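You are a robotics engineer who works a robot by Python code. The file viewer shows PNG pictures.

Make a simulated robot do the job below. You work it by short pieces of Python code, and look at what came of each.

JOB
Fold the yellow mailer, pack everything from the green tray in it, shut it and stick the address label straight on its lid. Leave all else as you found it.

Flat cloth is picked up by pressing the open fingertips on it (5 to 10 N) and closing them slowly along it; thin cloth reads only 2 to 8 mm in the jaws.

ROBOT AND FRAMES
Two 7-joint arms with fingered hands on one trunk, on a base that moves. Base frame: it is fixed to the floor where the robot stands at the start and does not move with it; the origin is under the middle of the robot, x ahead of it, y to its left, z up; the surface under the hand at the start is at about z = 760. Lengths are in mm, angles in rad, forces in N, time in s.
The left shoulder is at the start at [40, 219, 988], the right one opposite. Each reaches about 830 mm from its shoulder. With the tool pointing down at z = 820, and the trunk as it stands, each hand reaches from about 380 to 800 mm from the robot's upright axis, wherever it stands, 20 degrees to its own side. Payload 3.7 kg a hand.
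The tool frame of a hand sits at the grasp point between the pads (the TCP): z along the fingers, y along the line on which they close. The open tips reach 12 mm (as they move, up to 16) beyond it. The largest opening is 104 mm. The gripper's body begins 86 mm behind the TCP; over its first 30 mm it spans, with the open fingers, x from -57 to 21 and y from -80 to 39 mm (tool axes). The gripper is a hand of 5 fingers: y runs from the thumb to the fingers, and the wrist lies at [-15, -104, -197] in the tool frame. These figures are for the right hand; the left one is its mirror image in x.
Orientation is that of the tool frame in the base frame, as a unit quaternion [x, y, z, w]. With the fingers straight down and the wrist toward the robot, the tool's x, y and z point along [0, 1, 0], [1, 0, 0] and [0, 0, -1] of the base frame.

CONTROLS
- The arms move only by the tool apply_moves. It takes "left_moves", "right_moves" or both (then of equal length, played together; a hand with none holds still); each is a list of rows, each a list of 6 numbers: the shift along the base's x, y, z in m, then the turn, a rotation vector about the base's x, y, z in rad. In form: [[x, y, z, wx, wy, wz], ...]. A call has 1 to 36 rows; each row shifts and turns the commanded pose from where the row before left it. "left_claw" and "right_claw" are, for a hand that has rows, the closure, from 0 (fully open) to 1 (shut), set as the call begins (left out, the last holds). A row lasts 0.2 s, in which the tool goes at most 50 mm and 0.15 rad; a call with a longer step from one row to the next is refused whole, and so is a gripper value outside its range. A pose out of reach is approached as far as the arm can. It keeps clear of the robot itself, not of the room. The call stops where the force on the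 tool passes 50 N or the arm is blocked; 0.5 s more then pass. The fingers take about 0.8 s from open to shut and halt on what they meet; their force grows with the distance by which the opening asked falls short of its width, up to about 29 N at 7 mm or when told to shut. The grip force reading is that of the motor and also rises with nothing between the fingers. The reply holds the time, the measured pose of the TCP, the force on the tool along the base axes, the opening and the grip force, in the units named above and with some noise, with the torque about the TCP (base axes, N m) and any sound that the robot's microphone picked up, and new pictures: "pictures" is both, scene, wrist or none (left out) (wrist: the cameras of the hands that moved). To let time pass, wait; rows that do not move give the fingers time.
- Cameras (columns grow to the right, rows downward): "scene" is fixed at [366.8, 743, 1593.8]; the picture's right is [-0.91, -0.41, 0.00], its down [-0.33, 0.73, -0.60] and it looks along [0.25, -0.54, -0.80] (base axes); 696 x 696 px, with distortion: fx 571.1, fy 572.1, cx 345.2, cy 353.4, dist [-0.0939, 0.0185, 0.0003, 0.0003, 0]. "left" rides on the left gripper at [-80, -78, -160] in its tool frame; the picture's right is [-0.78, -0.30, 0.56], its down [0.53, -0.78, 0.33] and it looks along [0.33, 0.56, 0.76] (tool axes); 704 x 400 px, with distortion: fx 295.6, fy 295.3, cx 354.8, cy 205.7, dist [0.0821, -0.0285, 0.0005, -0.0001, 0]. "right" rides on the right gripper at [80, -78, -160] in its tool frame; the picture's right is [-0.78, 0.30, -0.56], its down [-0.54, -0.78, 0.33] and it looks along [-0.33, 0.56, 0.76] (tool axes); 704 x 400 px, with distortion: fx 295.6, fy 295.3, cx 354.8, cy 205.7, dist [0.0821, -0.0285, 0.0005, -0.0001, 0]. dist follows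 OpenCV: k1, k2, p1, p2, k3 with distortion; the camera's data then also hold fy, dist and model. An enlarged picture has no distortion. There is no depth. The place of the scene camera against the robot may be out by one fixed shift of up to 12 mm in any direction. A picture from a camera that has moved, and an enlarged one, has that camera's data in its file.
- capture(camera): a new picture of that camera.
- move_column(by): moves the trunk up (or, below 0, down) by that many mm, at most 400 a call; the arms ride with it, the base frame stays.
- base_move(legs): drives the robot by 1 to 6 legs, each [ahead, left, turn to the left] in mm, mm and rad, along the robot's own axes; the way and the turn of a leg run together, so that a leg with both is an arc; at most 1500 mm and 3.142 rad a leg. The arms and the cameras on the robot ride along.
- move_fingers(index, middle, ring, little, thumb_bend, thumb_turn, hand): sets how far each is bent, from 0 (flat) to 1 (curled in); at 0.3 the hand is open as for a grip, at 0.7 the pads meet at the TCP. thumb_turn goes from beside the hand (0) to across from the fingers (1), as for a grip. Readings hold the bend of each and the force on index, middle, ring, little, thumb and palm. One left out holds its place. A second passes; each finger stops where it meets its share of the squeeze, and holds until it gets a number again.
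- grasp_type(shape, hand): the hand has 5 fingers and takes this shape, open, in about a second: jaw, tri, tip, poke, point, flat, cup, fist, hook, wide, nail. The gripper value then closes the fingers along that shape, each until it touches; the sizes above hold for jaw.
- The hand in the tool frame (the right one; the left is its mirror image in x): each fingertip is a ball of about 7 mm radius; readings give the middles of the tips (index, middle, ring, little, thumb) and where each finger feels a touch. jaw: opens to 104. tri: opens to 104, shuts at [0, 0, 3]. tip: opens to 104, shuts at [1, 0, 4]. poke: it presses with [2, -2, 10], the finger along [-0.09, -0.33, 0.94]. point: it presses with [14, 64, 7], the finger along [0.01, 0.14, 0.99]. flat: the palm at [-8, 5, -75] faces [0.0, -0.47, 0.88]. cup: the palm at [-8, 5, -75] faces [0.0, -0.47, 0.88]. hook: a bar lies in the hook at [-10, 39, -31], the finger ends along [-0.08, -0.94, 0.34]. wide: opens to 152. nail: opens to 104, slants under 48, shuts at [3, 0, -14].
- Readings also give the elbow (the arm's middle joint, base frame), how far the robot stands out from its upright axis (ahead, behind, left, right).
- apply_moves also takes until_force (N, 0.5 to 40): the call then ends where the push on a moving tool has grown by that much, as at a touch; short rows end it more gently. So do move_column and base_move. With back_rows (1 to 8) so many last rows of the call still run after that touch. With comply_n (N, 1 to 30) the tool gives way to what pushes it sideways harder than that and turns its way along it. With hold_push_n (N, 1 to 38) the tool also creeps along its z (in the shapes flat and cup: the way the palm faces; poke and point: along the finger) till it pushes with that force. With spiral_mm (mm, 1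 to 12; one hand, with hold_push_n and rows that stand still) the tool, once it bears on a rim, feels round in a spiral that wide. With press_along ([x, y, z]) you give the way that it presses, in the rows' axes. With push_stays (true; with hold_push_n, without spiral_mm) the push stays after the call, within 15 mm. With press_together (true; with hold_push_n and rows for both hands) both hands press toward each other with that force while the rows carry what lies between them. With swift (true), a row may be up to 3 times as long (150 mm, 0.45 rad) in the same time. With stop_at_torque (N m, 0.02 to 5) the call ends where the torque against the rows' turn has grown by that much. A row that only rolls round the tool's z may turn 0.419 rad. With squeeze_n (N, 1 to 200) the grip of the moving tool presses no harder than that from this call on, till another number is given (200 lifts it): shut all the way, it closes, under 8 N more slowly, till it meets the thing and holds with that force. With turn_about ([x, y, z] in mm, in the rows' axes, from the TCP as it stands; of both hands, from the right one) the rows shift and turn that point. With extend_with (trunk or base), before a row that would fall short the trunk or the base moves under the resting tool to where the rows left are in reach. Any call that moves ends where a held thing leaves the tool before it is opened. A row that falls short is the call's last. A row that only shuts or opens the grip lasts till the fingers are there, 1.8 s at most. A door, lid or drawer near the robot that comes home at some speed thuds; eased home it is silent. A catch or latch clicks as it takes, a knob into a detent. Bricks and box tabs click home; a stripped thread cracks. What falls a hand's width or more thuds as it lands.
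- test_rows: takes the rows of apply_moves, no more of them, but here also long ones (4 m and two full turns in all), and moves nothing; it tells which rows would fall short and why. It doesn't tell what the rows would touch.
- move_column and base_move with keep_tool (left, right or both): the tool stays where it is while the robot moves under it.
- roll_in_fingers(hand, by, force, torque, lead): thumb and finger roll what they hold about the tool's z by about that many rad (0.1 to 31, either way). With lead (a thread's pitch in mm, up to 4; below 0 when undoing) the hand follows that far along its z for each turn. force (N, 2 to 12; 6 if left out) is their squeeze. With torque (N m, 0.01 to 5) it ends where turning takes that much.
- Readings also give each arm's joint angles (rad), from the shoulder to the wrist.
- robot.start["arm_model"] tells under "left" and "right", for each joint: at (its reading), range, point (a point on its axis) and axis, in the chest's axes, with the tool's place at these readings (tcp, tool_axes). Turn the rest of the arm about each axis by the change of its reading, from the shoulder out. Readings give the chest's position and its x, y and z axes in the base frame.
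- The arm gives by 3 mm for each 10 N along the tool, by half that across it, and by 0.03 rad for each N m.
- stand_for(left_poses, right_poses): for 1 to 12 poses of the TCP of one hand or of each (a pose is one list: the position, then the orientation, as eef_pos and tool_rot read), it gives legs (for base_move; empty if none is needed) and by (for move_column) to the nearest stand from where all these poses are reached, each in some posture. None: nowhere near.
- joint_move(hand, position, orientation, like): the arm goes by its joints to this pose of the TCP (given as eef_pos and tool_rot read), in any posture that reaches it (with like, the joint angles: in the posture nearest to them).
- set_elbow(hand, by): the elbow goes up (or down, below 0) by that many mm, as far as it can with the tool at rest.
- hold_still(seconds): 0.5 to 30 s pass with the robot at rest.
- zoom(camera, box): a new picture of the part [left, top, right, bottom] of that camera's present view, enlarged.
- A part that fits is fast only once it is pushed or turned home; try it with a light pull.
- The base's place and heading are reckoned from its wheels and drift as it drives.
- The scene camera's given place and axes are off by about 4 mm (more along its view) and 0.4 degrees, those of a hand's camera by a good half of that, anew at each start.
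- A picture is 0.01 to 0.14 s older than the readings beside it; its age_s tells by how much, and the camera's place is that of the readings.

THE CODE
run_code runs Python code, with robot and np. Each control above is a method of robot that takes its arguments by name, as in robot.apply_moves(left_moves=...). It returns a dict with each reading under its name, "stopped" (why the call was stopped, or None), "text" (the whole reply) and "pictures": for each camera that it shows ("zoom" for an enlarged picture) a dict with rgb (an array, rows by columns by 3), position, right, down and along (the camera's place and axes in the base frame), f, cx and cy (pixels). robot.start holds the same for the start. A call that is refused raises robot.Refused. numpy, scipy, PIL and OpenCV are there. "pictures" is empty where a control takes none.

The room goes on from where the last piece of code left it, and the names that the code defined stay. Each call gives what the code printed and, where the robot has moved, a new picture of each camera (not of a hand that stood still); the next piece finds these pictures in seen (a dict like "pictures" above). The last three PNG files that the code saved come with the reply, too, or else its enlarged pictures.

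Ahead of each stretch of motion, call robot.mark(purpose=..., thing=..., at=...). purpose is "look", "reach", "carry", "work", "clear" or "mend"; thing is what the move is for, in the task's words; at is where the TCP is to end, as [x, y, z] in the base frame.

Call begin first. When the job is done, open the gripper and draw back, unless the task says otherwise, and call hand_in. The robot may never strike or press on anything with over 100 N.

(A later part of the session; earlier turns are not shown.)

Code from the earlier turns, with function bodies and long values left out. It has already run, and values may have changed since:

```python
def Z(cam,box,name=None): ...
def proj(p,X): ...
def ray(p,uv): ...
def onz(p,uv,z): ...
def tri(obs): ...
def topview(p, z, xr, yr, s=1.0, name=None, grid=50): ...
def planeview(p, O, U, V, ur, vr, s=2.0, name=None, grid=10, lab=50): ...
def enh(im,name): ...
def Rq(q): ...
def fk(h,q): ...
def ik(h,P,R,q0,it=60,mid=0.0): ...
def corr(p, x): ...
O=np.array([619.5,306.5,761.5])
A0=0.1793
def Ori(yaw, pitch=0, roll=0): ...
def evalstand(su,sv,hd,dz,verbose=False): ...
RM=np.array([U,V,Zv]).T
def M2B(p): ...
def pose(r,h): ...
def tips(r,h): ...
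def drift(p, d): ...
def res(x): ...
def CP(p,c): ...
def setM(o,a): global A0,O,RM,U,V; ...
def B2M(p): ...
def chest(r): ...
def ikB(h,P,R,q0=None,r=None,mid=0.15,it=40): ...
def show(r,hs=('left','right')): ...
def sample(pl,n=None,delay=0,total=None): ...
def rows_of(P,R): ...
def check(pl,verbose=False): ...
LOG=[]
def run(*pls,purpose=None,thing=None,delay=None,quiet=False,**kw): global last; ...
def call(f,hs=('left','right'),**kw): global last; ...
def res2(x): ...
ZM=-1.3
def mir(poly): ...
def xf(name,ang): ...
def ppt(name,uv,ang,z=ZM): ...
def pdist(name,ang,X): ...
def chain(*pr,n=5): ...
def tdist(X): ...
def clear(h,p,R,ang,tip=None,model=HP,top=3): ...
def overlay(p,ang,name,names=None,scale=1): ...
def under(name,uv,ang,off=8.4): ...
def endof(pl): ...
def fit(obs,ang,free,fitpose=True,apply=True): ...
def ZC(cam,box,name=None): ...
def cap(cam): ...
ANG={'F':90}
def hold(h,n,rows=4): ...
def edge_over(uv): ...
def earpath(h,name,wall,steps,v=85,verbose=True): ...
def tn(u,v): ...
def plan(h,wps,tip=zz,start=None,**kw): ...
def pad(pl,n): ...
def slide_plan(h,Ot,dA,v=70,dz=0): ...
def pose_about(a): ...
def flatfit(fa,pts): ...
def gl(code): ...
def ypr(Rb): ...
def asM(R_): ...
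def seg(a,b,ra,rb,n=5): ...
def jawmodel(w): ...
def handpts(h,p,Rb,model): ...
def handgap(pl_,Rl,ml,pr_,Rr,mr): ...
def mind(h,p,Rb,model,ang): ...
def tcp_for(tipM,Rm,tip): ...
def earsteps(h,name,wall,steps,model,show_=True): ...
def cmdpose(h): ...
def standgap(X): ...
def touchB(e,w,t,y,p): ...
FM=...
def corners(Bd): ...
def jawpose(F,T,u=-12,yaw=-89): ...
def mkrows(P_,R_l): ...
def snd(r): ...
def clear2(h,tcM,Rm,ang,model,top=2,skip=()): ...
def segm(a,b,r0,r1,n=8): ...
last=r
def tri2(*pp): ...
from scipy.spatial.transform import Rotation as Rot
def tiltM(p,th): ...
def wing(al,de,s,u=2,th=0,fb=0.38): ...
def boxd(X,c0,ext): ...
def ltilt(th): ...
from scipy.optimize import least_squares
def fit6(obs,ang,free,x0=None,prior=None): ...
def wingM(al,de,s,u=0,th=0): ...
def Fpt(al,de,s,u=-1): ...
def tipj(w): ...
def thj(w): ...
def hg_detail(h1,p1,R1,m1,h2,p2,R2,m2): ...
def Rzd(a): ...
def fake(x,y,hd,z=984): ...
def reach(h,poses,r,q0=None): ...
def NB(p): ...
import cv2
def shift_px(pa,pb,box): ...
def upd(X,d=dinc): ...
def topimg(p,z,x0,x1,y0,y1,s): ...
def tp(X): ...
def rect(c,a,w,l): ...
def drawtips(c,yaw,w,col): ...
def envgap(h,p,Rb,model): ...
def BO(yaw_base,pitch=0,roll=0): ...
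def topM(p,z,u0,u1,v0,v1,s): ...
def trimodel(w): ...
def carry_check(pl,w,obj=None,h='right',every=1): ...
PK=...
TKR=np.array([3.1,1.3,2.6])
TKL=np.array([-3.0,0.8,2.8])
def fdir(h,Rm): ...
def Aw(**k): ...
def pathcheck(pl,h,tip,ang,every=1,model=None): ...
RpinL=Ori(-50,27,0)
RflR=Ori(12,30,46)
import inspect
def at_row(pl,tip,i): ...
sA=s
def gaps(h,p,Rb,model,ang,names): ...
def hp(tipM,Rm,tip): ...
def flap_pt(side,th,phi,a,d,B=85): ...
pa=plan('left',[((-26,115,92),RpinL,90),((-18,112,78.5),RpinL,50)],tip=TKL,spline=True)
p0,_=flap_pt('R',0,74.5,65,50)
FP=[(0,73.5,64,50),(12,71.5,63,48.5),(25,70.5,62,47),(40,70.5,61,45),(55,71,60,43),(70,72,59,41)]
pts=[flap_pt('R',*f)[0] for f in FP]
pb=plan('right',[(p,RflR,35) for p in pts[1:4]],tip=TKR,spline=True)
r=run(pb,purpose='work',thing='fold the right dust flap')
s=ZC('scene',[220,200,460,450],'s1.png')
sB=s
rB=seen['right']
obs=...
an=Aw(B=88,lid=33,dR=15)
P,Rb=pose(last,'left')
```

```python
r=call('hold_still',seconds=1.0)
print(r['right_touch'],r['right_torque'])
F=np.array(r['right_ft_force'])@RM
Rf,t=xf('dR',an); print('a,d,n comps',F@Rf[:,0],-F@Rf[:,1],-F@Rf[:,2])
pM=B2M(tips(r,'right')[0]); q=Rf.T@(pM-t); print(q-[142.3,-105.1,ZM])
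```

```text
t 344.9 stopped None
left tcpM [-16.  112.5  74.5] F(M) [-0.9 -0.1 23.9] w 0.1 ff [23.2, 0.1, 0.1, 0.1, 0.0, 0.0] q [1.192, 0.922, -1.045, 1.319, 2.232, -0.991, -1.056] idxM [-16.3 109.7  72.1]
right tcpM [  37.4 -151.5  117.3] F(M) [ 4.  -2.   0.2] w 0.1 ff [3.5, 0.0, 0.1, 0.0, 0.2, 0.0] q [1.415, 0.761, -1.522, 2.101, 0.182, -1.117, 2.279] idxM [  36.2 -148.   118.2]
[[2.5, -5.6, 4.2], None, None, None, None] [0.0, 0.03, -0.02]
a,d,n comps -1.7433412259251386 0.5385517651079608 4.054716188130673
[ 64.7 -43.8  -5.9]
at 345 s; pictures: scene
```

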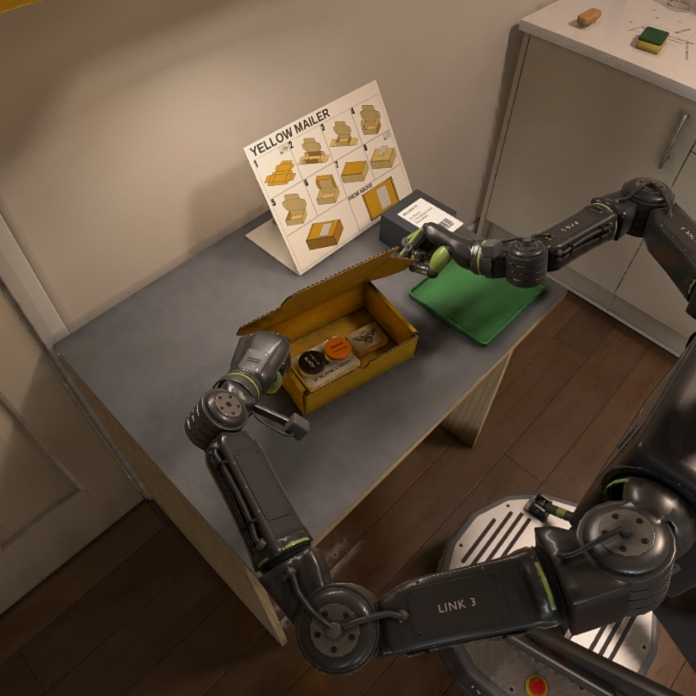

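```python
rB=robot.capture(camera='right')['pictures']['right']; sB=ZC('scene',[220,200,460,450],'s1.png')
FP=[(25,59,65,43.8),(35,59.5,65,42.3),(45,61,65,40.8),(55,64.5,65.5,39.3),(65,68.5,66,38),(75,71.5,66,37),(85,73,66,36),(92,73.5,66,35.5)]
for Rm in (RflR,Ori(20,30,46),Ori(12,22,46),Ori(12,30,36)):
    print(ypr(RM@Rm),fdir('right',Rm).round(2))
    for f in FP:
        p,an_=flap_pt('R',*f,B=88)
        print(' ',f[0],p.round(1),gaps('right',*hp(p,Rm,TKR),PK,an_,['dR','lid','tuck','bR']))
```

```text
[12. 30. 46.] [ 0.1  0.7 -0.7]
  25 [  33.9 -148.3  116.8] index/dR 0 thumb/dR 0 curl/dR 24 index/lid 36
  35 [  28.7 -144.6  113.8] index/dR 0 thumb/dR 0 curl/dR 26 index/lid 35
  45 [  25.1 -139.9  112.4] index/dR 0 thumb/dR 2 curl/dR 28 index/lid 33
  55 [  23.8 -134.5  114. ] index/dR 0 thumb/dR 4 curl/dR 30 index/lid 32
  65 [  23.7 -128.8  116.7] index/dR 0 thumb/dR 7 index/lid 31 curl/dR 33
  75 [  23.9 -122.8  118.6] index/dR 0 thumb/dR 11 index/lid 30 curl/dR 37
  85 [  23.8 -116.6  119.5] index/dR 0 thumb/dR 15 index/lid 29 curl/dR 37
  92 [  23.6 -112.3  119.8] index/dR 0 thumb/dR 18 index/lid 28 curl/dR 36
[20. 30. 46.] [-0.1  0.7 -0.7]
  25 [  33.9 -148.3  116.8] index/dR 0 thumb/dR 4 curl/dR 28 index/lid 36
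  35 [  28.7 -144.6  113.8] index/dR 0 thumb/dR 4 curl/dR 30 index/lid 35
  45 [  25.1 -139.9  112.4] index/dR 0 thumb/dR 6 curl/dR 32 index/lid 33
  55 [  23.8 -134.5  114. ] index/dR 0 thumb/dR 9 index/lid 32 curl/dR 34
  65 [  23.7 -128.8  116.7] index/dR 0 thumb/dR 12 index/lid 31 curl/dR 37
  75 [  23.9 -122.8  118.6] index/dR 0 thumb/dR 15 index/lid 30 curl/dR 38
  85 [  23.8 -116.6  119.5] index/dR 0 thumb/dR 19 index/lid 28 curl/dR 37
  92 [  23.6 -112.3  119.8] index/dR 0 thumb/dR 22 index/lid 27 curl/dR 35
[12. 22. 46.] [-0.1  0.7 -0.8]
  25 [  33.9 -148.3  116.8] index/dR 0 thumb/dR 1 curl/dR 27 index/lid 36
  35 [  28.7 -144.6  113.8] index/dR 0 thumb/dR 2 curl/dR 29 index/lid 35
  45 [  25.1 -139.9  112.4] index/dR 0 thumb/dR 4 curl/dR 31 index/lid 33
  55 [  23.8 -134.5  114. ] index/dR 0 thumb/dR 7 index/lid 32 curl/dR 34
  65 [  23.7 -128.8  116.7] index/dR 0 thumb/dR 10 index/lid 31 curl/dR 37
  75 [  23.9 -122.8  118.6] index/dR 0 thumb/dR 13 index/lid 30 curl/dR 39
  85 [  23.8 -116.6  119.5] index/dR 0 thumb/dR 17 index/lid 28 curl/dR 37
  92 [  23.6 -112.3  119.8] index/dR 0 thumb/dR 20 index/lid 26 curl/dR 34
[12. 30. 36.] [ 0.1  0.5 -0.8]
  25 [  33.9 -148.3  116.8] thumb/dR -3 index/dR 0 curl/dR 21 index/lid 36
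  35 [  28.7 -144.6  113.8] thumb/dR -3 index/dR 0 curl/dR 23 index/lid 35
  45 [  25.1 -139.9  112.4] thumb/dR -2 index/dR 0 curl/dR 25 index/lid 33
  55 [  23.8 -134.5  114. ] index/dR 0 thumb/dR 0 curl/dR 27 index/lid 32
  65 [  23.7 -128.8  116.7] index/dR 0 thumb/dR 3 curl/dR 30 index/lid 31
  75 [  23.9 -122.8  118.6] index/dR 0 thumb/dR 7 index/lid 30 curl/dR 33
  85 [  23.8 -116.6  119.5] index/dR 0 thumb/dR 11 index/lid 28 curl/dR 34
  92 [  23.6 -112.3  119.8] index/dR 0 thumb/dR 14 index/lid 27 curl/dR 32
at 345 s; pictures: s1.png
```

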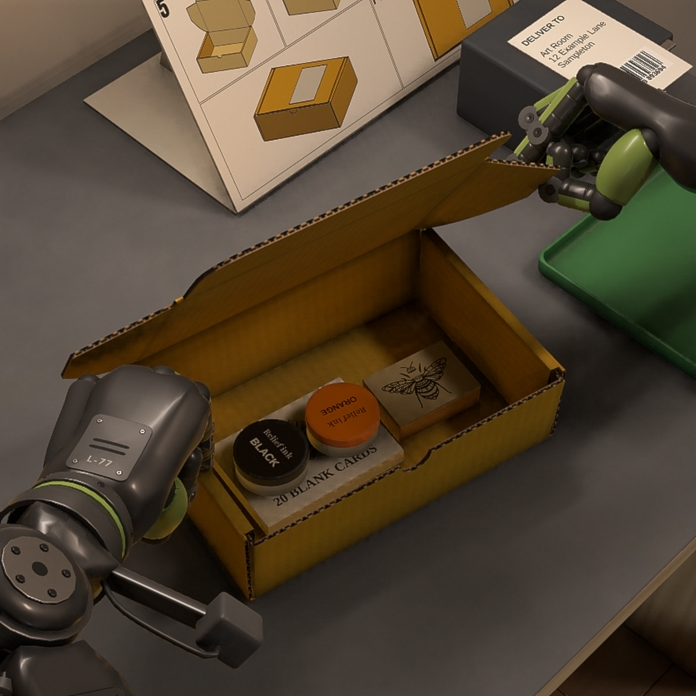

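```python
def boxfit(apply=True,px=None):
    pass
z1=ZC('scene',[270,340,360,430]); z2=ZC('scene',[345,265,435,355])
def ncc_shift(a,b,px,hw=30,sr=40):
    x,y=int(round(px[0])),int(round(px[1])); A=cv2.cvtColor(a['rgb'],cv2.COLOR_RGB2GRAY); Bm=cv2.cvtColor(b['rgb'],cv2.COLOR_RGB2GRAY)
    T=A[max(0,y-hw):y+hw+1,max(0,x-hw):x+hw+1]; x0,y0=max(0,x-hw-sr),max(0,y-hw-sr); S=Bm[y0:y+hw+sr+1,x0:x+hw+sr+1]
    m=cv2.matchTemplate(S,T,cv2.TM_CCOEFF_NORMED); _,mx,_,loc=cv2.minMaxLoc(m)
    return np.array([loc[0]+x0+(x-max(0,x-hw)),loc[1]+y0+(y-max(0,y-hw))])+np.array(px)-[x,y],mx
print(sA.keys())
# reference: sA with the frame as fitted then
REF=dict(pic=sA,O=O.copy(),A=A0)
REFP=[np.array(p) for p in [(-75.4,115.1,67),(-75.4,115.1,0),(-75.4,-115.1,67),(-78,0,60),(-75.4,-115.1,0)]]
def track(pic,use=(0,1,2,3,4),apply=True,sr=40,thr=0.8):
    Rz=Rot.from_euler('z',REF['A']).as_matrix(); ob=[]
    for i in use:
        X=REF['O']+Rz@REFP[i]; px=proj(REF['pic'],X)[0]; q,mx=ncc_shift(REF['pic'],pic,px,hw=14,sr=sr)
        print(i,(q-px).round(1),round(mx,2),end=' | ')
        if mx>thr: ob.append((REFP[i],q))
    def f(y):
        Rz=Rot.from_euler('z',y[2]).as_matrix(); return np.concatenate([proj(pic,np.r_[y[:2],O[2]]+Rz@p)[0]-q for p,q in ob])
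    s_=least_squares(f,np.r_[O[:2],A0],x_scale=[1,1,.01]); y=s_.x
    print('\nshift(M)',(np.r_[y[:2]-O[:2],0]@RM).round(1),'turn',round(np.degrees(y[2]-A0),2),'res',f(y).round(1))
    if apply: setM(np.r_[y[:2],O[2]],y[2])
track(sB)
obs=[(sB,'dL',(260,163.4),ZM,(68,361)),(sB,'dR',(260,-163.4),ZM,(560,168)),(sB,'lid',(286.6,105.1),ZM,(175,302))]
an=Aw(B=88,lid=33,dR=22); fit(obs,an,['lid','dR'],False,True)
Rf,t=xf('dR',an); pM=B2M(tips(last,'right')[0]); print(pM,Rf.T@(pM-t)-[142.3,-105.1,ZM])
P,Rb=cmdpose('right'); print('cmd',B2M(P+Rb@TKR))
```

```text
dict_keys(['position', 'right', 'down', 'along', 'f', 'cx', 'cy', 'age_s', 'rgb'])
0 [-1. -1.] 0.82 | 1 [-1. -1.] 0.76 | 2 [1. 1.] 0.88 | 3 [0. 0.] 0.86 | 4 [ 27. -39.] 0.61 | 
shift(M) [-0.  -0.6  0. ] turn -0.48 res [ 0.1 -0.1 -0.1  0.1 -0.1  0.1]
shift(M) [0. 0. 0.] turn deg 0.0 {'lid': 32.0, 'dR': 20.6} res mm [ 2.3 -2.3  1.8 -0.3 -0.1  0.5]
[  37.5 -147.1  118.2] [ 64.3 -42.2  -7.2]
cmd [  41.  -144.9  116.3]
at 345 s; pictures: scene, 800_zoom.png, 801_zoom.png
```

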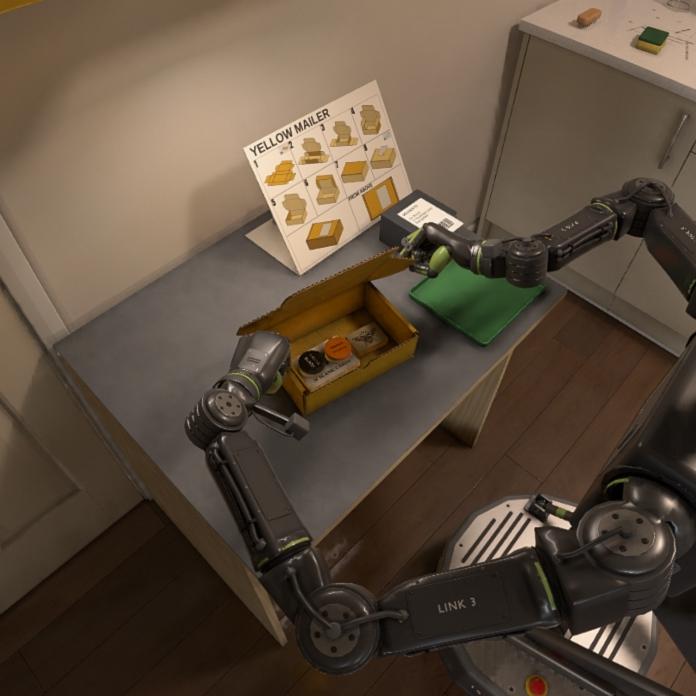

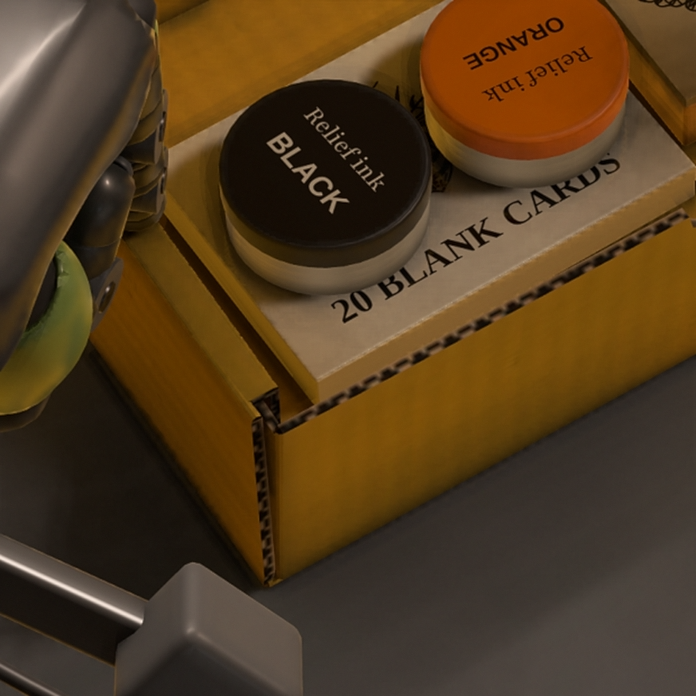

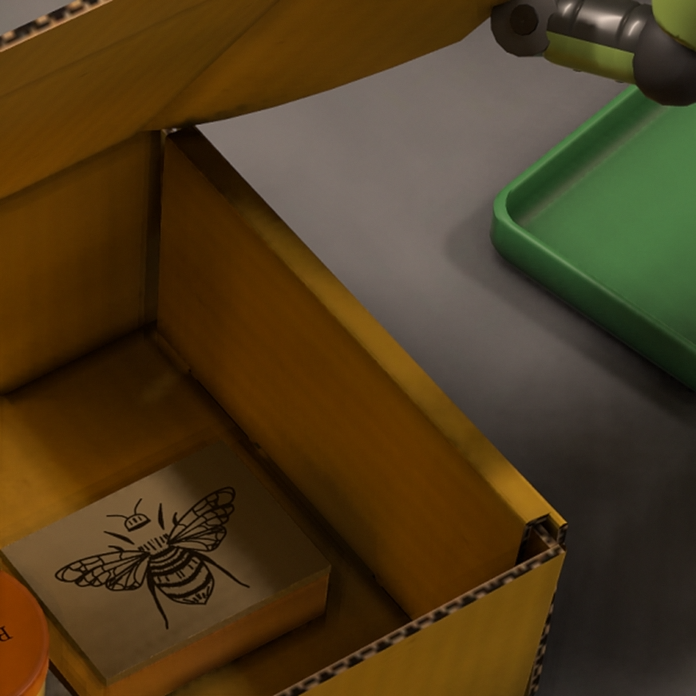

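```python
Rf2=Ori(20,28,46)
pb=plan('right',[((35,-139.5,113),Ori(16,29,46),25),((30.5,-133,111.5),Rf2,25),((28.5,-127,112),Rf2,25)],tip=TKR,spline=True)
r=run(pb,purpose='work',thing='fold the right dust flap',quiet=True)
r=call('hold_still',seconds=0.5)
s=ZC('scene',[220,200,460,450],'s1.png'); rB=robot.capture(camera='right')['pictures']['right']
track(s)
```

```text
t 347.5 stopped None
left tcpM [-19.1 116.4  58.2] F(M) [-1.   4.9 17.5] w 0.1 ff [0.0, 0.1, 0.0, 0.0, 18.1, 0.0] q [1.173, 0.918, -1.052, 1.311, 2.218, -0.99, -1.068] idxM [-21.1 113.1  54.9]
right tcpM [  26.3 -131.9  112.5] F(M) [ 1.4 -3.   0.6] w 0.1 ff [2.1, 0.1, 0.0, 0.0, 2.7, 0.0] q [1.422, 0.787, -1.527, 2.066, 0.251, -0.895, 2.187] idxM [  24.1 -128.4  112.6]
0 [-30.  15.] 0.78 | 1 [ 7. 16.] 0.76 | 2 [-9. 33.] 0.88 | 3 [-20.  25.] 0.67 | 4 [-9. 33.] 0.85 | 
shift(M) [-34.2  30.2   0. ] turn 8.19 res [-0.2  0.4  0.2 -0.4]
at 348 s; pictures: scene, right, left, s1.png
```

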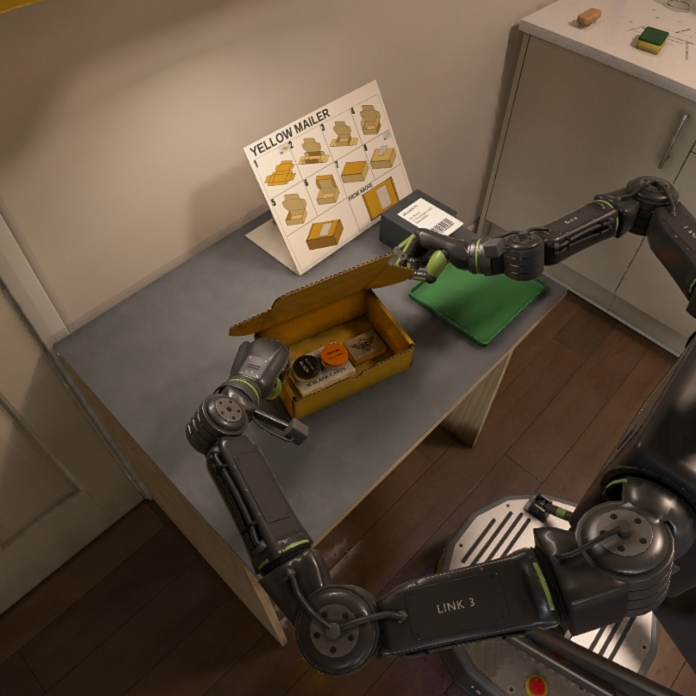

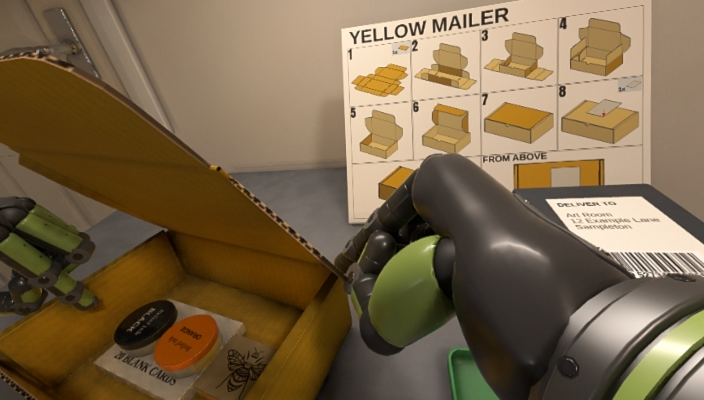

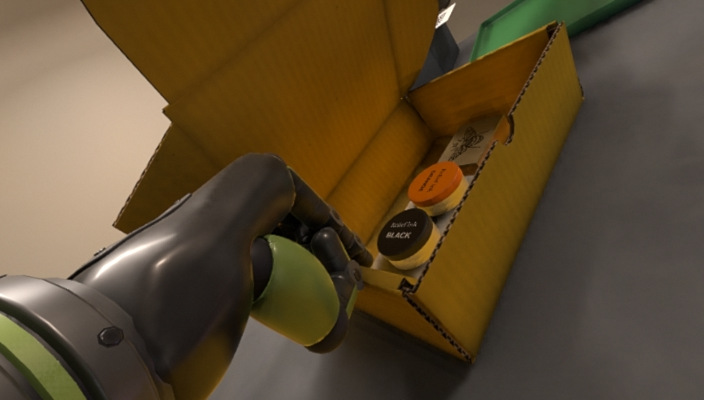

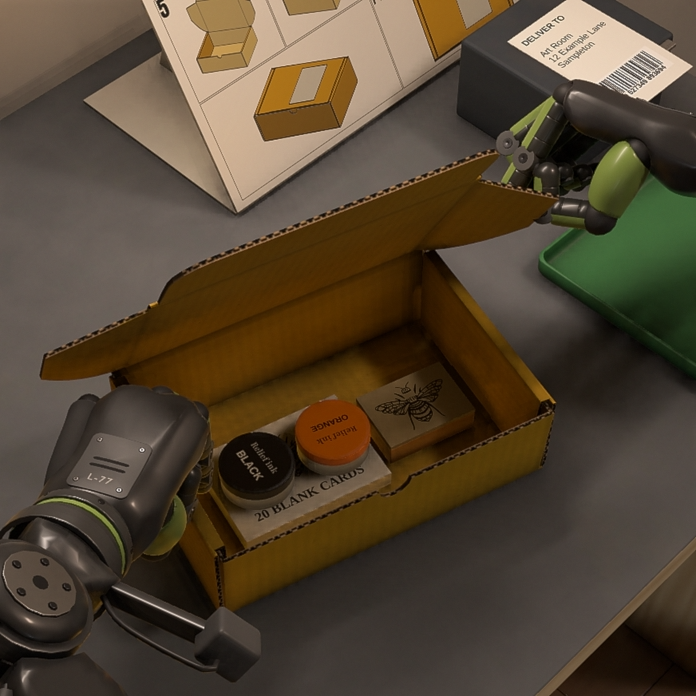

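```python
sC=s; rC=rB; lC=robot.capture(camera='left')['pictures']['left']
setM(REF['O'],REF['A'])
obs=[(sC,'oL',(-75.4,183.5),ZM,(218,556)),(sC,'oL',(-75.4,115.1),ZM,(223,610)),(sC,'oR',(-75.4,-183.5),ZM,(553,402)),(sC,'iR',(-71.5,-190),ZM,(540,402)),(sC,'oR',(-75.4,-115.1),ZM,(543,465)),(sC,'oR',(75.4,-183.5),ZM,(433,251)),
(sC,'dL',(260,163.4),ZM,(46,357)),(sC,'dR',(260,-163.4),ZM,(556,200)),(sC,'lid',(286.6,105.1),ZM,(152,306)),(rC,'lid',(286.6,-105.1),ZM,(220,168))]
ANG.update(B=88,lid=33,dR=22)
fit(obs,ANG,['lid','dR'],True,True)
overlay(sC,ANG,'ov.png',names=['lid','tuck','dL','dR','B','F','oL','oR']); overlay(rC,ANG,'or.png',scale=2,names=['lid','tuck','dL','dR','B','oL','oR']); overlay(lC,ANG,'ol.png',scale=2,names=['lid','tuck','dL','dR','B','oL','oR','F'])
show(last); print(last['left_touch'],last['right_touch'])
for h in ('left','right'):
    P,Rb=pose(last,h); print(h,gaps(h,P,Rb,PK,ANG,['dR','lid','dL','bL','iL']), [B2M(P+Rb@np.array(t_)).round(1) for t_ in last[h+'_touch'] if t_ is not None])
print(O,np.degrees(A0))
```

```text
shift(M) [-7.5 13.5  0. ] turn deg -4.54 {'lid': 30.4, 'dR': 26.9} res mm [-0.6 -1.4  0.9  2.1  0.2  0.   0.7 -0.6 -0.2  0.6 -1.7 -4.2  0.  -0.6  3.2 -0.  -1.2  0.2 -2.9 -2.1]
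t 347.5 stopped None
left tcpM [-18.8 101.3  58.2] F(M) [-1.4  4.8 17.5] w 0.1 ff [0.0, 0.1, 0.0, 0.0, 18.1, 0.0] q [1.173, 0.918, -1.052, 1.311, 2.218, -0.99, -1.068] idxM [-20.5  97.9  54.9]
right tcpM [  44.2 -143.2  112.5] F(M) [ 1.6 -2.9  0.6] w 0.1 ff [2.1, 0.1, 0.0, 0.0, 2.7, 0.0] q [1.422, 0.787, -1.527, 2.066, 0.251, -0.895, 2.187] idxM [  41.7 -139.8  112.6]
[None, None, None, None, [-4.8, -20.4, -19.5]] [[4.3, -6.3, 4.5], None, None, None, [7.2, -19.6, -22.3]]
left index/iL 2 index/bL 2 thumb/bL 4 thumb/iL 7 [array([-41. , 117.5,  66. ])]
right thumb/dR -1 index/dR 2 index/lid 26 curl/dR 26 [array([  37.7, -137.5,  110.8]), array([  20. , -157.3,  124.8])]
[634.2 192.3 762.6] -36.877409162798756
at 348 s; pictures: ov.png, or.png, ol.png
```

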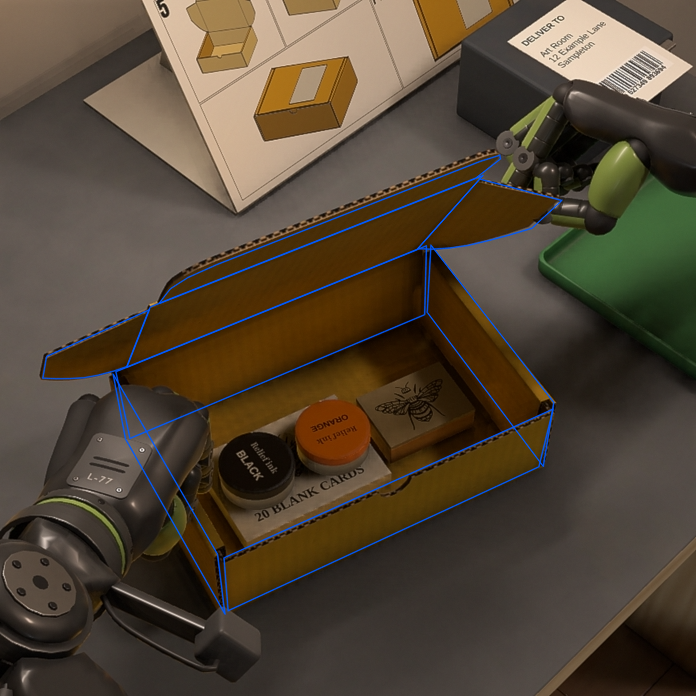

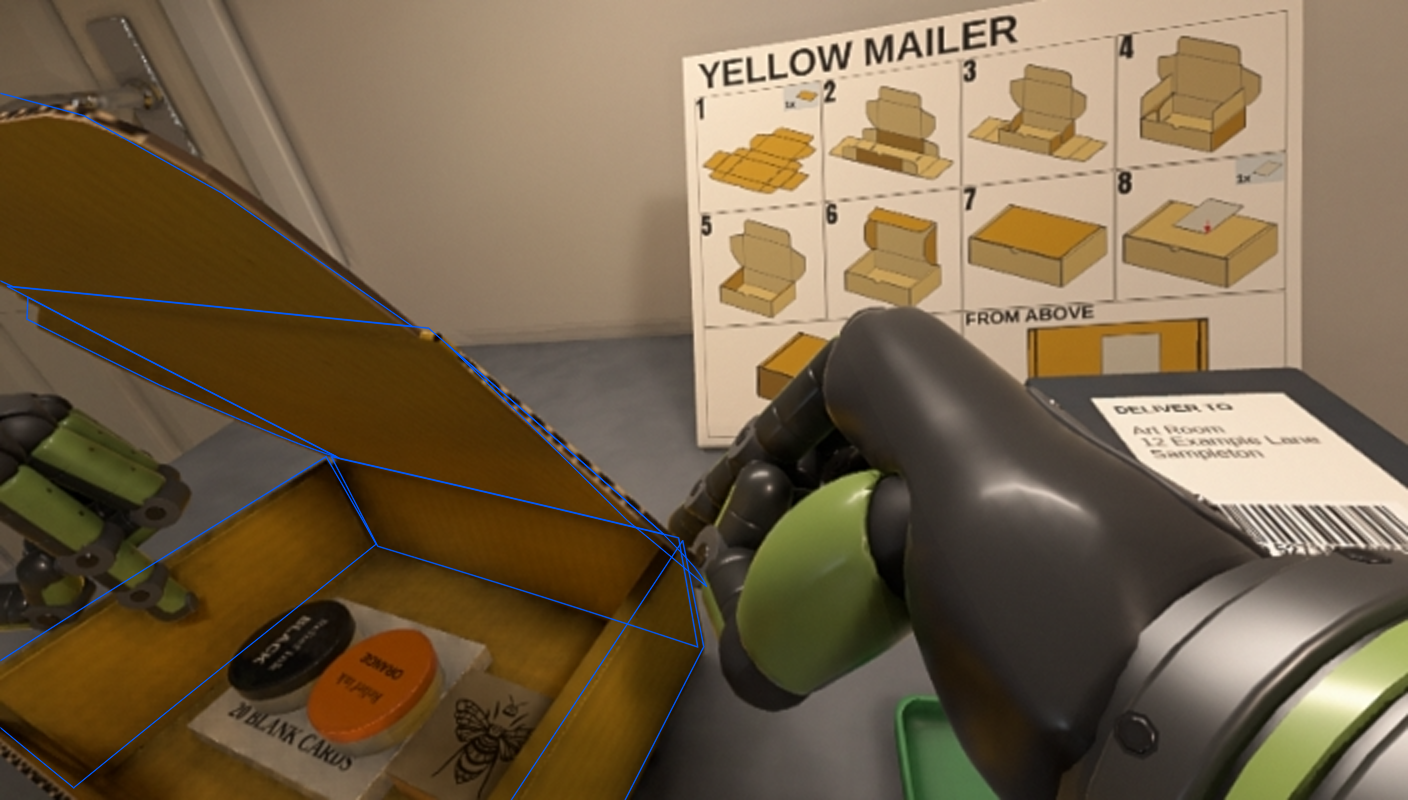

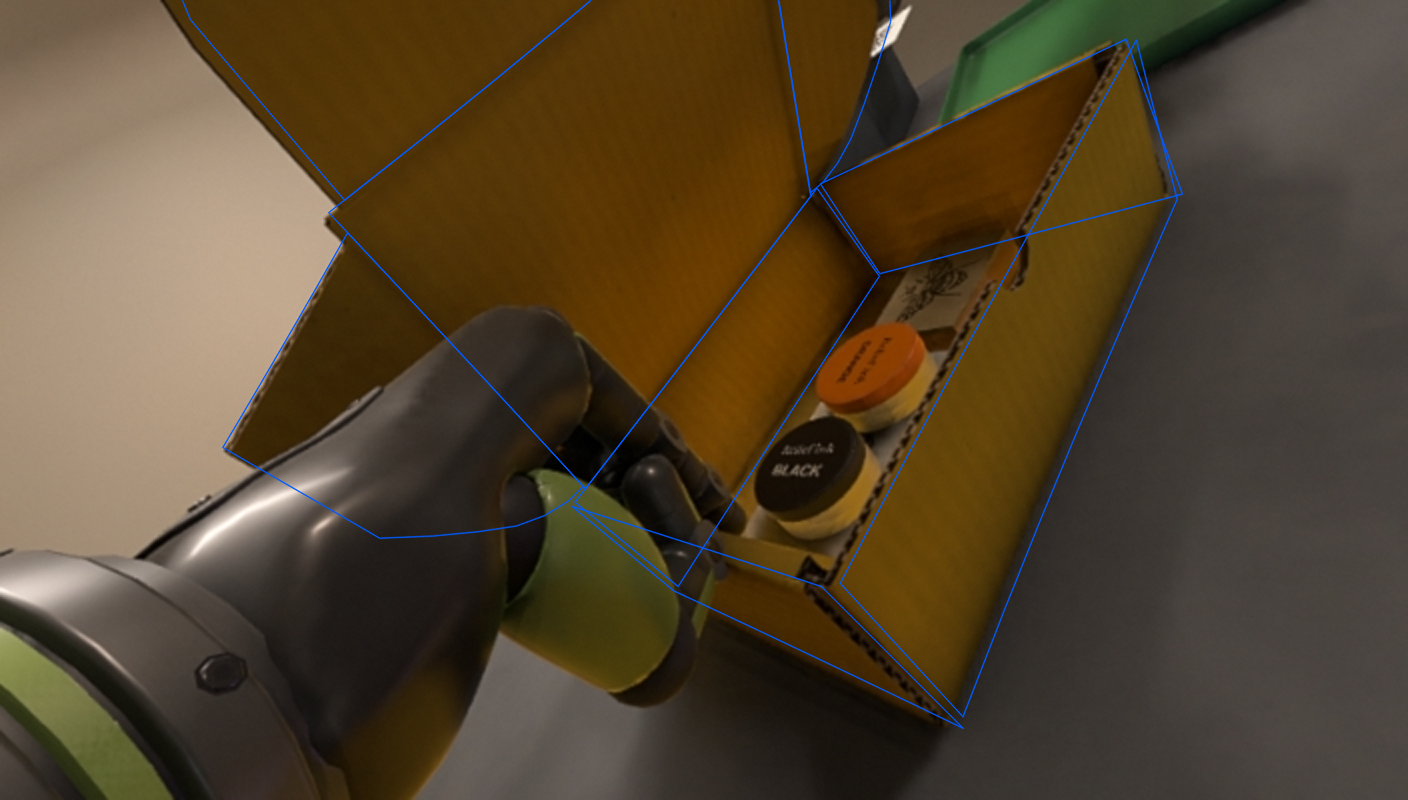

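```python
print({k:np.array(v).round(0).tolist() for k,v in FM.items()})
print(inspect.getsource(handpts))
for r_ in LOG[::-1]:
    for h in ('left','right'):
        if r_.get(h+'_shape')=='flat': print(r_['time'],h,r_[h+'_fingertips'],r_[h+'_bend'],r_[h+'_finger forces'],r_[h+'_touch'])
```

```text
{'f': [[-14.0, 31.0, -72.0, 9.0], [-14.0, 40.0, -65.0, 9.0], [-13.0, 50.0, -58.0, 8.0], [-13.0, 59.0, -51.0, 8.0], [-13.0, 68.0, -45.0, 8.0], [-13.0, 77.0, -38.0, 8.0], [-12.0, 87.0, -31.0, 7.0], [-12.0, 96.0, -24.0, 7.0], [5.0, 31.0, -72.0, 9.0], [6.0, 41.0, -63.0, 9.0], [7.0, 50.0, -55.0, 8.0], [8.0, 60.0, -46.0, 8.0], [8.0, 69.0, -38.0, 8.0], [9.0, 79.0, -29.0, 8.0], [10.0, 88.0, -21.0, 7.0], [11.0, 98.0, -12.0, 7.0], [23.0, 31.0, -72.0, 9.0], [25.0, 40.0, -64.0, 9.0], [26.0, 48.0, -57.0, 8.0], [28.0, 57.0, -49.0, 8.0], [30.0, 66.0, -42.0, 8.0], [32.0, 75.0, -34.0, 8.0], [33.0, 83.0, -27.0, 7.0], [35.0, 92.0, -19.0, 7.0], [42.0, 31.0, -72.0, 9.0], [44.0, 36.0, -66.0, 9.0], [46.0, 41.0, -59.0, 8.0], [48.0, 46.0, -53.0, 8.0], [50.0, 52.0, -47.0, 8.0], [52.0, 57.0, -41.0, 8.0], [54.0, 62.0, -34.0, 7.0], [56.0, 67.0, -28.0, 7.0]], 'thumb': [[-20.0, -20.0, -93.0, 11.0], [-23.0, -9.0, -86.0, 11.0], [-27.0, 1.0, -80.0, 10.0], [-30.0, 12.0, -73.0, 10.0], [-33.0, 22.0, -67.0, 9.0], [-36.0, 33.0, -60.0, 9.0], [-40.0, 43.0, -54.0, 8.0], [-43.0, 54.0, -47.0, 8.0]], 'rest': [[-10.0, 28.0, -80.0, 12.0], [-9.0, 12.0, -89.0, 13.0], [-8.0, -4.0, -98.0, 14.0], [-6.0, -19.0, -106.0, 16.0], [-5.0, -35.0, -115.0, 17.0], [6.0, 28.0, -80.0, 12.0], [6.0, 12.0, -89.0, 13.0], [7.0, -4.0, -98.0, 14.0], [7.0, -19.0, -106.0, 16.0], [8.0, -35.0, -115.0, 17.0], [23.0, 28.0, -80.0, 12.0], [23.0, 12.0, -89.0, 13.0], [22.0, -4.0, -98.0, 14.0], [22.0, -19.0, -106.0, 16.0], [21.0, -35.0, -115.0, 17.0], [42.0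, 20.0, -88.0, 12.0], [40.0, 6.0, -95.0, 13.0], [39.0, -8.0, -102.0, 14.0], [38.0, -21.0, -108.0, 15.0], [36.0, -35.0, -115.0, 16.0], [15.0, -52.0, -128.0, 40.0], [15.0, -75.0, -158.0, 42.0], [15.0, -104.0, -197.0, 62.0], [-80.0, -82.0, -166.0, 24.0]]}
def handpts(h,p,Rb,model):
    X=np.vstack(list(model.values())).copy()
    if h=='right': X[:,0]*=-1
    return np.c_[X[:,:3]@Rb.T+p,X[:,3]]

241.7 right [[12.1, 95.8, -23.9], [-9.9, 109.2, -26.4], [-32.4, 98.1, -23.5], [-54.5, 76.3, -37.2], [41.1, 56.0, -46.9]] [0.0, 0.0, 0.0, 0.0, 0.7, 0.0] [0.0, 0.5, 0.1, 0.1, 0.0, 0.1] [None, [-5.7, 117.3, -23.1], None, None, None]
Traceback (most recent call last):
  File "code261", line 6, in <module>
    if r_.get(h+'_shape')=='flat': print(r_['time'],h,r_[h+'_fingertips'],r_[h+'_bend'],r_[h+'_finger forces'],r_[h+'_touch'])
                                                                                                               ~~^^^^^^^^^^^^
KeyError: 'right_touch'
at 348 s; pictures: none, as the robot has not moved
```

```python
for r_ in LOG[::-1]:
    for h in ('left','right'):
        if r_.get(h+'_shape')=='flat': print(r_['time'],h,r_[h+'_fingertips'],r_[h+'_bend'],r_[h+'_finger forces'],r_.get(h+'_touch'))
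print(set(r_.get(h+'_shape') for r_ in LOG for h in ('left','right')))
# thumb touches seen in poke
for r_ in LOG:
    for h in ('left','right'):
        t_=r_.get(h+'_touch')
        if t_ and r_.get(h+'_shape')=='poke' and any(x is not None for x in t_[1:]): print(r_['time'],h,t_,r_[h+'_finger forces'])
```

```text
241.7 right [[12.1, 95.8, -23.9], [-9.9, 109.2, -26.4], [-32.4, 98.1, -23.5], [-54.5, 76.3, -37.2], [41.1, 56.0, -46.9]] [0.0, 0.0, 0.0, 0.0, 0.7, 0.0] [0.0, 0.5, 0.1, 0.1, 0.0, 0.1] [None, [-5.7, 117.3, -23.1], None, None, None]
238.4 right [[12.4, 95.1, -21.9], [-9.8, 105.8, -19.7], [-32.7, 96.4, -24.2], [-54.5, 76.3, -37.2], [41.1, 56.0, -46.9]] [0.0, 0.01, 0.0, 0.0, 0.7, 0.0] [0.1, 0.0, 0.0, 0.1, 0.0, 0.1] None
236.7 right [[12.4, 95.1, -21.9], [-9.8, 105.8, -19.7], [-32.7, 96.4, -24.2], [-54.5, 76.3, -37.2], [41.1, 56.0, -46.9]] [0.0, 0.01, 0.0, 0.0, 0.7, 0.0] [0.1, 0.0, 0.1, 0.1, 0.0, 0.0] None
233.9 right [[9.5, 92.6, -19.5], [-11.4, 100.0, -12.5], [-33.0, 93.6, -18.9], [-54.9, 67.3, -29.2], [45.1, 53.5, -45.5]] [0.02, 0.04, 0.03, 0.14, 0.34, 0.23] [0.0, 0.0, 0.0, 0.1, 0.1, 0.0] None
220.5 right [[11.7, 95.8, -23.6], [-11.0, 105.6, -20.3], [-33.3, 98.2, -24.4], [-55.4, 74.8, -35.2], [39.9, 57.7, -46.5]] [0.0, 0.0, 0.0, 0.01, 0.32, 0.0] [0.1, 0.0, 0.0, 0.0, 0.1, 0.0] None
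217.4 right [[11.7, 95.8, -23.6], [-11.0, 105.6, -20.3], [-33.3, 98.2, -24.4], [-55.4, 74.8, -35.2], [39.9, 57.7, -46.5]] [0.0, 0.0, 0.0, 0.01, 0.32, 0.0] [0.0, 0.0, 0.1, 0.1, 0.1, 12.6] None
215.8 right [[11.7, 95.8, -23.6], [-11.0, 105.6, -20.3], [-33.3, 98.2, -24.4], [-55.4, 74.8, -35.2], [39.9, 57.7, -46.5]] [0.0, 0.0, 0.0, 0.01, 0.32, 0.0] [0.0, 0.0, 0.0, 0.0, 0.2, 11.9] None
214.1 right [[11.7, 95.8, -23.6], [-11.0, 105.6, -20.3], [-33.3, 98.2, -24.4], [-55.4, 74.8, -35.2], [39.9, 57.7, -46.5]] [0.0, 0.0, 0.0, 0.01, 0.32, 0.0] [0.1, 0.0, 0.0, 0.0, 0.2, 12.4] None
211.2 right [[11.7, 95.8, -23.6], [-11.0, 105.6, -20.3], [-33.3, 98.2, -24.4], [-55.4, 74.8, -35.2], [39.9, 57.7, -46.5]] [0.0, 0.0, 0.0, 0.01, 0.32, 0.0] [0.0, 0.1, 0.1, 0.0, 0.3, 12.4] None
208.7 right [[11.7, 95.8, -23.6], [-11.0, 105.6, -20.3], [-33.3, 98.2, -24.4], [-55.4, 74.8, -35.2], [39.9, 57.7, -46.5]] [0.0, 0.0, 0.0, 0.01, 0.32, 0.0] [0.0, 0.0, 0.0, 0.0, 0.2, 12.3] None
206.4 right [[11.7, 95.8, -23.6], [-11.0, 105.6, -20.3], [-33.3, 98.2, -24.4], [-55.4, 74.8, -35.2], [39.9, 57.7, -46.5]] [0.0, 0.0, 0.0, 0.01, 0.32, 0.0] [0.1, 0.1, 0.1, 0.1, 0.2, 12.4] None
203.4 right [[11.7, 95.8, -23.6], [-11.0, 105.6, -20.3], [-33.3, 98.2, -24.4], [-55.4, 74.8, -35.2], [41.3, 56.7, -46.7]] [0.0, 0.0, 0.0, 0.01, 0.32, 0.0] [0.0, 0.0, 0.0, 0.0, 0.4, 10.8] None
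199.7 right [[11.7, 95.8, -23.6], [-11.0, 105.6, -20.3], [-33.3, 98.2, -24.4], [-55.4, 74.8, -35.2], [39.7, 56.4, -47.3]] [0.0, 0.0, 0.0, 0.01, 0.32, 0.0] [0.0, 0.0, 0.1, 0.1, 0.1, 2.8] None
198.7 right [[11.7, 95.8, -23.6], [-11.0, 105.6, -20.3], [-33.3, 98.2, -24.4], [-55.4, 74.8, -35.2], [39.7, 56.4, -47.3]] [0.0, 0.0, 0.0, 0.01, 0.32, 0.0] [0.0, 0.0, 0.1, 0.0, 0.0, 2.9] None
197.5 right [[11.7, 95.8, -23.6], [-11.0, 105.6, -20.3], [-33.3, 98.2, -24.4], [-55.4, 74.8, -35.2], [39.7, 56.4, -47.3]] [0.0, 0.0, 0.0, 0.01, 0.32, 0.0] [0.1, 0.2, 0.1, 0.0, 0.0, 1.7] None
195.6 right [[11.7, 95.8, -23.6], [-11.0, 105.6, -20.3], [-33.3, 98.2, -24.4], [-55.4, 74.8, -35.2], [40.9, 57.0, -47.4]] [0.0, 0.0, 0.0, 0.01, 0.32, 0.0] [0.1, 0.0, 0.1, 0.0, 0.0, 3.6] None
194.3 right [[11.7, 95.8, -23.6], [-11.0, 105.6, -20.3], [-33.3, 98.2, -24.4], [-55.4, 74.8, -35.2], [39.3, 57.5, -47.0]] [0.0, 0.0, 0.0, 0.01, 0.32, 0.0] [0.0, 0.0, 0.1, 0.1, 11.8, 5.2] [None, None, None, None, [28.0, 1.5, -67.4]]
191.8 right [[11.7, 95.8, -23.6], [-11.0, 105.6, -20.3], [-33.3, 98.2, -24.4], [-55.4, 74.8, -35.2], [41.9, 57.7, -46.6]] [0.0, 0.0, 0.0, 0.01, 0.32, 0.0] [0.0, 0.0, 0.0, 0.1, 13.7, 3.6] [None, None, None, None, [28.8, 4.6, -67.3]]
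190.4 right [[11.7, 95.8, -23.6], [-11.0, 105.6, -20.3], [-33.3, 98.2, -24.4], [-55.4, 74.8, -35.2], [41.2, 57.0, -48.2]] [0.0, 0.0, 0.0, 0.01, 0.7, 0.0] [0.1, 0.0, 0.1, 0.1, 12.3, 6.9] [None, None, None, None, [29.1, 2.3, -67.5]]
186.9 right [[11.7, 95.8, -23.6], [-11.0, 105.6, -20.3], [-33.3, 98.2, -24.4], [-55.4, 74.8, -35.2], [39.5, 56.8, -47.3]] [0.0, 0.0, 0.0, 0.01, 0.7, 0.0] [0.0, 0.0, 0.0, 0.0, 12.1, 7.7] [None, None, None, None, [30.4, 4.3, -65.7]]
181.9 right [[11.7, 95.8, -23.6], [-11.0, 105.6, -20.3], [-33.3, 98.2, -24.4], [-55.4, 74.8, -35.2], [38.0, 57.3, -46.8]] [0.0, 0.0, 0.0, 0.01, 0.7, 0.0] [0.0, 0.0, 0.0, 0.0, 11.4, 5.9] [None, None, None, None, [27.4, 4.9, -65.8]]
180.3 right [[11.7, 95.8, -23.6], [-11.0, 105.6, -20.3], [-33.3, 98.2, -24.4], [-55.4, 74.8, -35.2], [39.5, 56.9, -46.7]] [0.0, 0.0, 0.0, 0.01, 0.7, 0.0] [0.0, 0.1, 0.0, 0.1, 5.9, 0.8] [None, None, None, None, [28.2, 6.4, -65.4]]
179.0 right [[11.7, 95.8, -23.6], [-11.0, 105.6, -20.3], [-33.3, 98.2, -24.4], [-55.4, 74.8, -35.2], [40.1, 57.1, -46.5]] [0.0, 0.0, 0.0, 0.01, 0.32, 0.0] [0.1, 0.1, 0.0, 0.1, 6.5, 3.3] [None, None, None, None, [26.2, 6.3, -65.2]]
175.3 right [[11.7, 95.8, -23.6], [-11.0, 105.6, -20.3], [-33.3, 98.2, -24.4], [-55.4, 74.8, -35.2], [39.7, 57.2, -47.4]] [0.0, 0.0, 0.0, 0.01, 0.7, 0.0] [0.0, 0.0, 0.0, 0.0, 0.1, 0.1] None
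165.5 right [[11.7, 95.8, -23.6], [-10.7, 97.8, -11.5], [-34.6, 91.5, -18.8], [-55.7, 66.5, -27.9], [43.5, 54.4, -47.2]] [0.0, 0.06, 0.05, 0.15, 0.33, 0.07] [0.0, 0.1, 0.0, 0.1, 0.0, 0.0] None
{'point', 'poke', 'fingers', 'jaw', 'tri', 'flat'}
335.5 right [None, None, None, None, [5.3, -30.3, -25.2]] [0.0, 0.1, 0.0, 0.0, 1.0, 0.1]
347.0 left [None, None, None, None, [-4.1, -19.7, -19.9]] [0.1, 0.1, 0.1, 0.0, 18.4, 0.0]
347.0 right [[4.2, -7.2, 3.9], None, None, None, [5.6, -19.3, -21.8]] [2.8, 0.1, 0.0, 0.0, 2.9, 0.0]
347.5 left [None, None, None, None, [-4.8, -20.4, -19.5]] [0.0, 0.1, 0.0, 0.0, 18.1, 0.0]
347.5 right [[4.3, -6.3, 4.5], None, None, None, [7.2, -19.6, -22.3]] [2.1, 0.1, 0.0, 0.0, 2.7, 0.0]
at 348 s; pictures: none, as the robot has not moved
```

```python
def seg(a,b,r0,r1,n): return np.c_[np.linspace(a,b,n),np.linspace(r0,r1,n)]
FM2={'idx':seg([-14,31,-72],[-12,96,-24],9,7,14),'mid':seg([5,31,-72],[11,103,-17],9,7,14),'ring':seg([23,31,-72],[33,96,-22],9,7,12),'lit':seg([42,25,-80],[55,72,-33],9,7,10),
     'thumb':np.vstack([seg([-20,-20,-95],[-28,8,-76],15,11,5),seg([-28,8,-76],[-41,56.5,-47],11,8,9)]),'rest':np.array(FM['rest'])}
# poke thumb reaches farther than modelled
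PK['thumb']=np.vstack([PK['thumb'],[[-7,-20,-30,10]]])
ft=np.array([0,0.80,0.593]); ft/=np.linalg.norm(ft); nt=np.array([0,-ft[2],ft[1]])
def FOri(h,psi,gam,rho):
    """psi>0: fingertips inward; gam: fingers down; rho: palm turned down"""
    sg=1 if h=='right' else -1; ps,g,ro=np.radians([psi*sg,gam,rho])
    f=np.array([np.cos(g)*np.cos(ps),np.cos(g)*np.sin(ps),-np.sin(g)]); n0=sg*np.array([-np.sin(ps),np.cos(ps),0]); up=sg*np.cross(f,n0)
    n=n0*np.cos(ro)-up*np.sin(ro)
    return np.c_[np.cross(f,n),f,n]@np.c_[[1,0,0],ft,nt].T
CP={'right':np.array([12,96,-24.])-22*ft,'left':np.array([-12,96,-24.])-22*ft}
def edge_pt(h,th,phi,a=103,B=86,gap=0):
    side='R' if h=='right' else 'L'; sg=-1 if h=='right' else 1
    an=Aw(B=B,lid=180-B-phi,dL=th,dR=th)
    return ppt('d'+side,(142.3+a,sg*163.4),an)[0]+[0,sg*(8.3+gap),0],an
for gam,rho in ((12,35),(20,35),(12,50)):
  print('gam,rho',gam,rho)
  for h in ('right','left'):
    poses=[]
    for th,phi,psi in ((0,72,12),(30,72,10),(60,72,5),(92,72,0),(92,60,0),(92,47,0)):
        p,an=edge_pt(h,th,phi); Rm=FOri(h,psi,gam,rho); P,Rb=hp(p,Rm,CP[h]); poses.append(('%d/%d'%(th,phi),P,Rb))
        if h=='right': print(' ',th,phi,p.round(0),gaps(h,P,Rb,FM2,an,['dR','lid','tuck','bR','oR','F']),'|',envgap(h,P,Rb,FM2)[:18])
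    reach(h,poses,last)
  pR,_=edge_pt('right',92,47); pL,_=edge_pt('left',92,47)
  print(hg_detail('right',*hp(pR,FOri('right',0,gam,rho),CP['right']),FM2,'left',*hp(pL,FOri('left',0,gam,rho),CP['left']),FM2))
```

```text
gam,rho 12 35
  0 72 [  47. -172.  164.] idx/dR -1 thumb/dR 9 mid/dR 9 ring/dR 22 | table 102 tray 86 
  30 72 [  19. -164.  155.] idx/dR -1 mid/dR 10 thumb/dR 12 ring/dR 22 | table 93 tray 79 i
  60 72 [  -1. -143.  149.] idx/dR -0 mid/dR 10 thumb/dR 13 ring/dR 23 | table 87 tray 82 i
  92 72 [  -8. -111.  146.] idx/dR -1 mid/dR 11 thumb/dR 13 ring/dR 24 | table 84 tray 101 
  92 60 [ -23. -111.  127.] idx/dR -1 mid/dR 11 thumb/dR 12 ring/bR 19 | table 65 tray 92 i
  92 47 [ -34. -111.  102.] idx/dR -1 mid/oR 4 mid/bR 4 thumb/dR 10 | table 40 tray 84 i
right 0/72 0.30(z751) | 30/72 0.28(z723) | 60/72 0.37(z1135) | 92/72 0.29(z1129) | 92/60 0.24(z1119) | 92/47 0.20(z1101)
left 0/72 1.04(z869) | 30/72 0.88(z884) | 60/72 0.67(z936) | 92/72 0.49(z940) | 92/60 0.46(z806) | 92/47 0.44(z798)
(np.float64(110.0), array([-222.,  -79.,  204.]), np.float64(24.0), array([-222.,   79.,  204.]), np.float64(24.0))
gam,rho 20 35
  0 72 [  47. -172.  164.] idx/dR -1 thumb/dR 7 mid/dR 10 ring/dR 23 | table 105 tray 89 
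  30 72 [  19. -164.  155.] idx/dR -1 mid/dR 10 thumb/dR 10 ring/dR 23 | table 96 tray 82 i
  60 72 [  -1. -143.  149.] idx/dR -1 mid/dR 11 thumb/dR 11 ring/dR 24 | table 90 tray 86 i
  92 72 [  -8. -111.  146.] idx/dR -1 mid/dR 11 thumb/dR 12 ring/dR 25 | table 87 tray 105 
  92 60 [ -23. -111.  127.] idx/dR -1 thumb/dR 11 mid/dR 12 ring/oR 18 | table 67 tray 96 i
  92 47 [ -34. -111.  102.] idx/dR -1 mid/bR 2 mid/oR 2 thumb/dR 8 | table 43 tray 87 i
right 0/72 0.33(z1075) | 30/72 0.30(z1103) | 60/72 0.38(z1132) | 92/72 0.37(z1134) | 92/60 0.32(z1126) | 92/47 0.27(z1111)
left 0/72 1.01(z904) | 30/72 0.90(z916) | 60/72 0.68(z945) | 92/72 0.51(z950) | 92/60 0.47(z948) | 92/47 0.44(z945)
(np.float64(110.0), array([-206.,  -79.,  229.]), np.float64(24.0), array([-206.,   79.,  229.]), np.float64(24.0))
gam,rho 12 50
  0 72 [  47. -172.  164.] idx/dR -1 thumb/dR 9 mid/dR 14 ring/dR 30 | table 113 tray 97 
  30 72 [  19. -164.  155.] idx/dR -1 thumb/dR 14 mid/dR 14 ring/dR 31 | table 104 tray 88 
  60 72 [  -1. -143.  149.] idx/dR -1 thumb/dR 15 mid/dR 15 ring/dR 32 | table 97 tray 86 i
  92 72 [  -8. -111.  146.] idx/dR -1 thumb/dR 14 mid/dR 15 idx/lid 31 | table 95 tray 100 
  92 60 [ -23. -111.  127.] idx/dR -1 thumb/dR 13 mid/dR 15 ring/oR 31 | table 75 tray 88 i
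  92 47 [ -34. -111.  102.] idx/dR -1 mid/oR 10 mid/bR 10 thumb/dR 12 | table 50 tray 75 i
right 0/72 0.27(z846) | 30/72 0.28(z1111) | 60/72 0.37(z1136) | 92/72 0.31(z1133) | 92/60 0.26(z1123) | 92/47 0.22(z1105)
left 0/72 1.05(z891) | 30/72 0.89(z909) | 60/72 0.67(z946) | 92/72 0.50(z946) | 92/60 0.46(z945) | 92/47 0.45(z823)
(np.float64(80.9), array([-225.,  -64.,  194.]), np.float64(24.0), array([-225.,   64.,  194.]), np.float64(24.0))
at 348 s; pictures: none, as the robot has not moved
```

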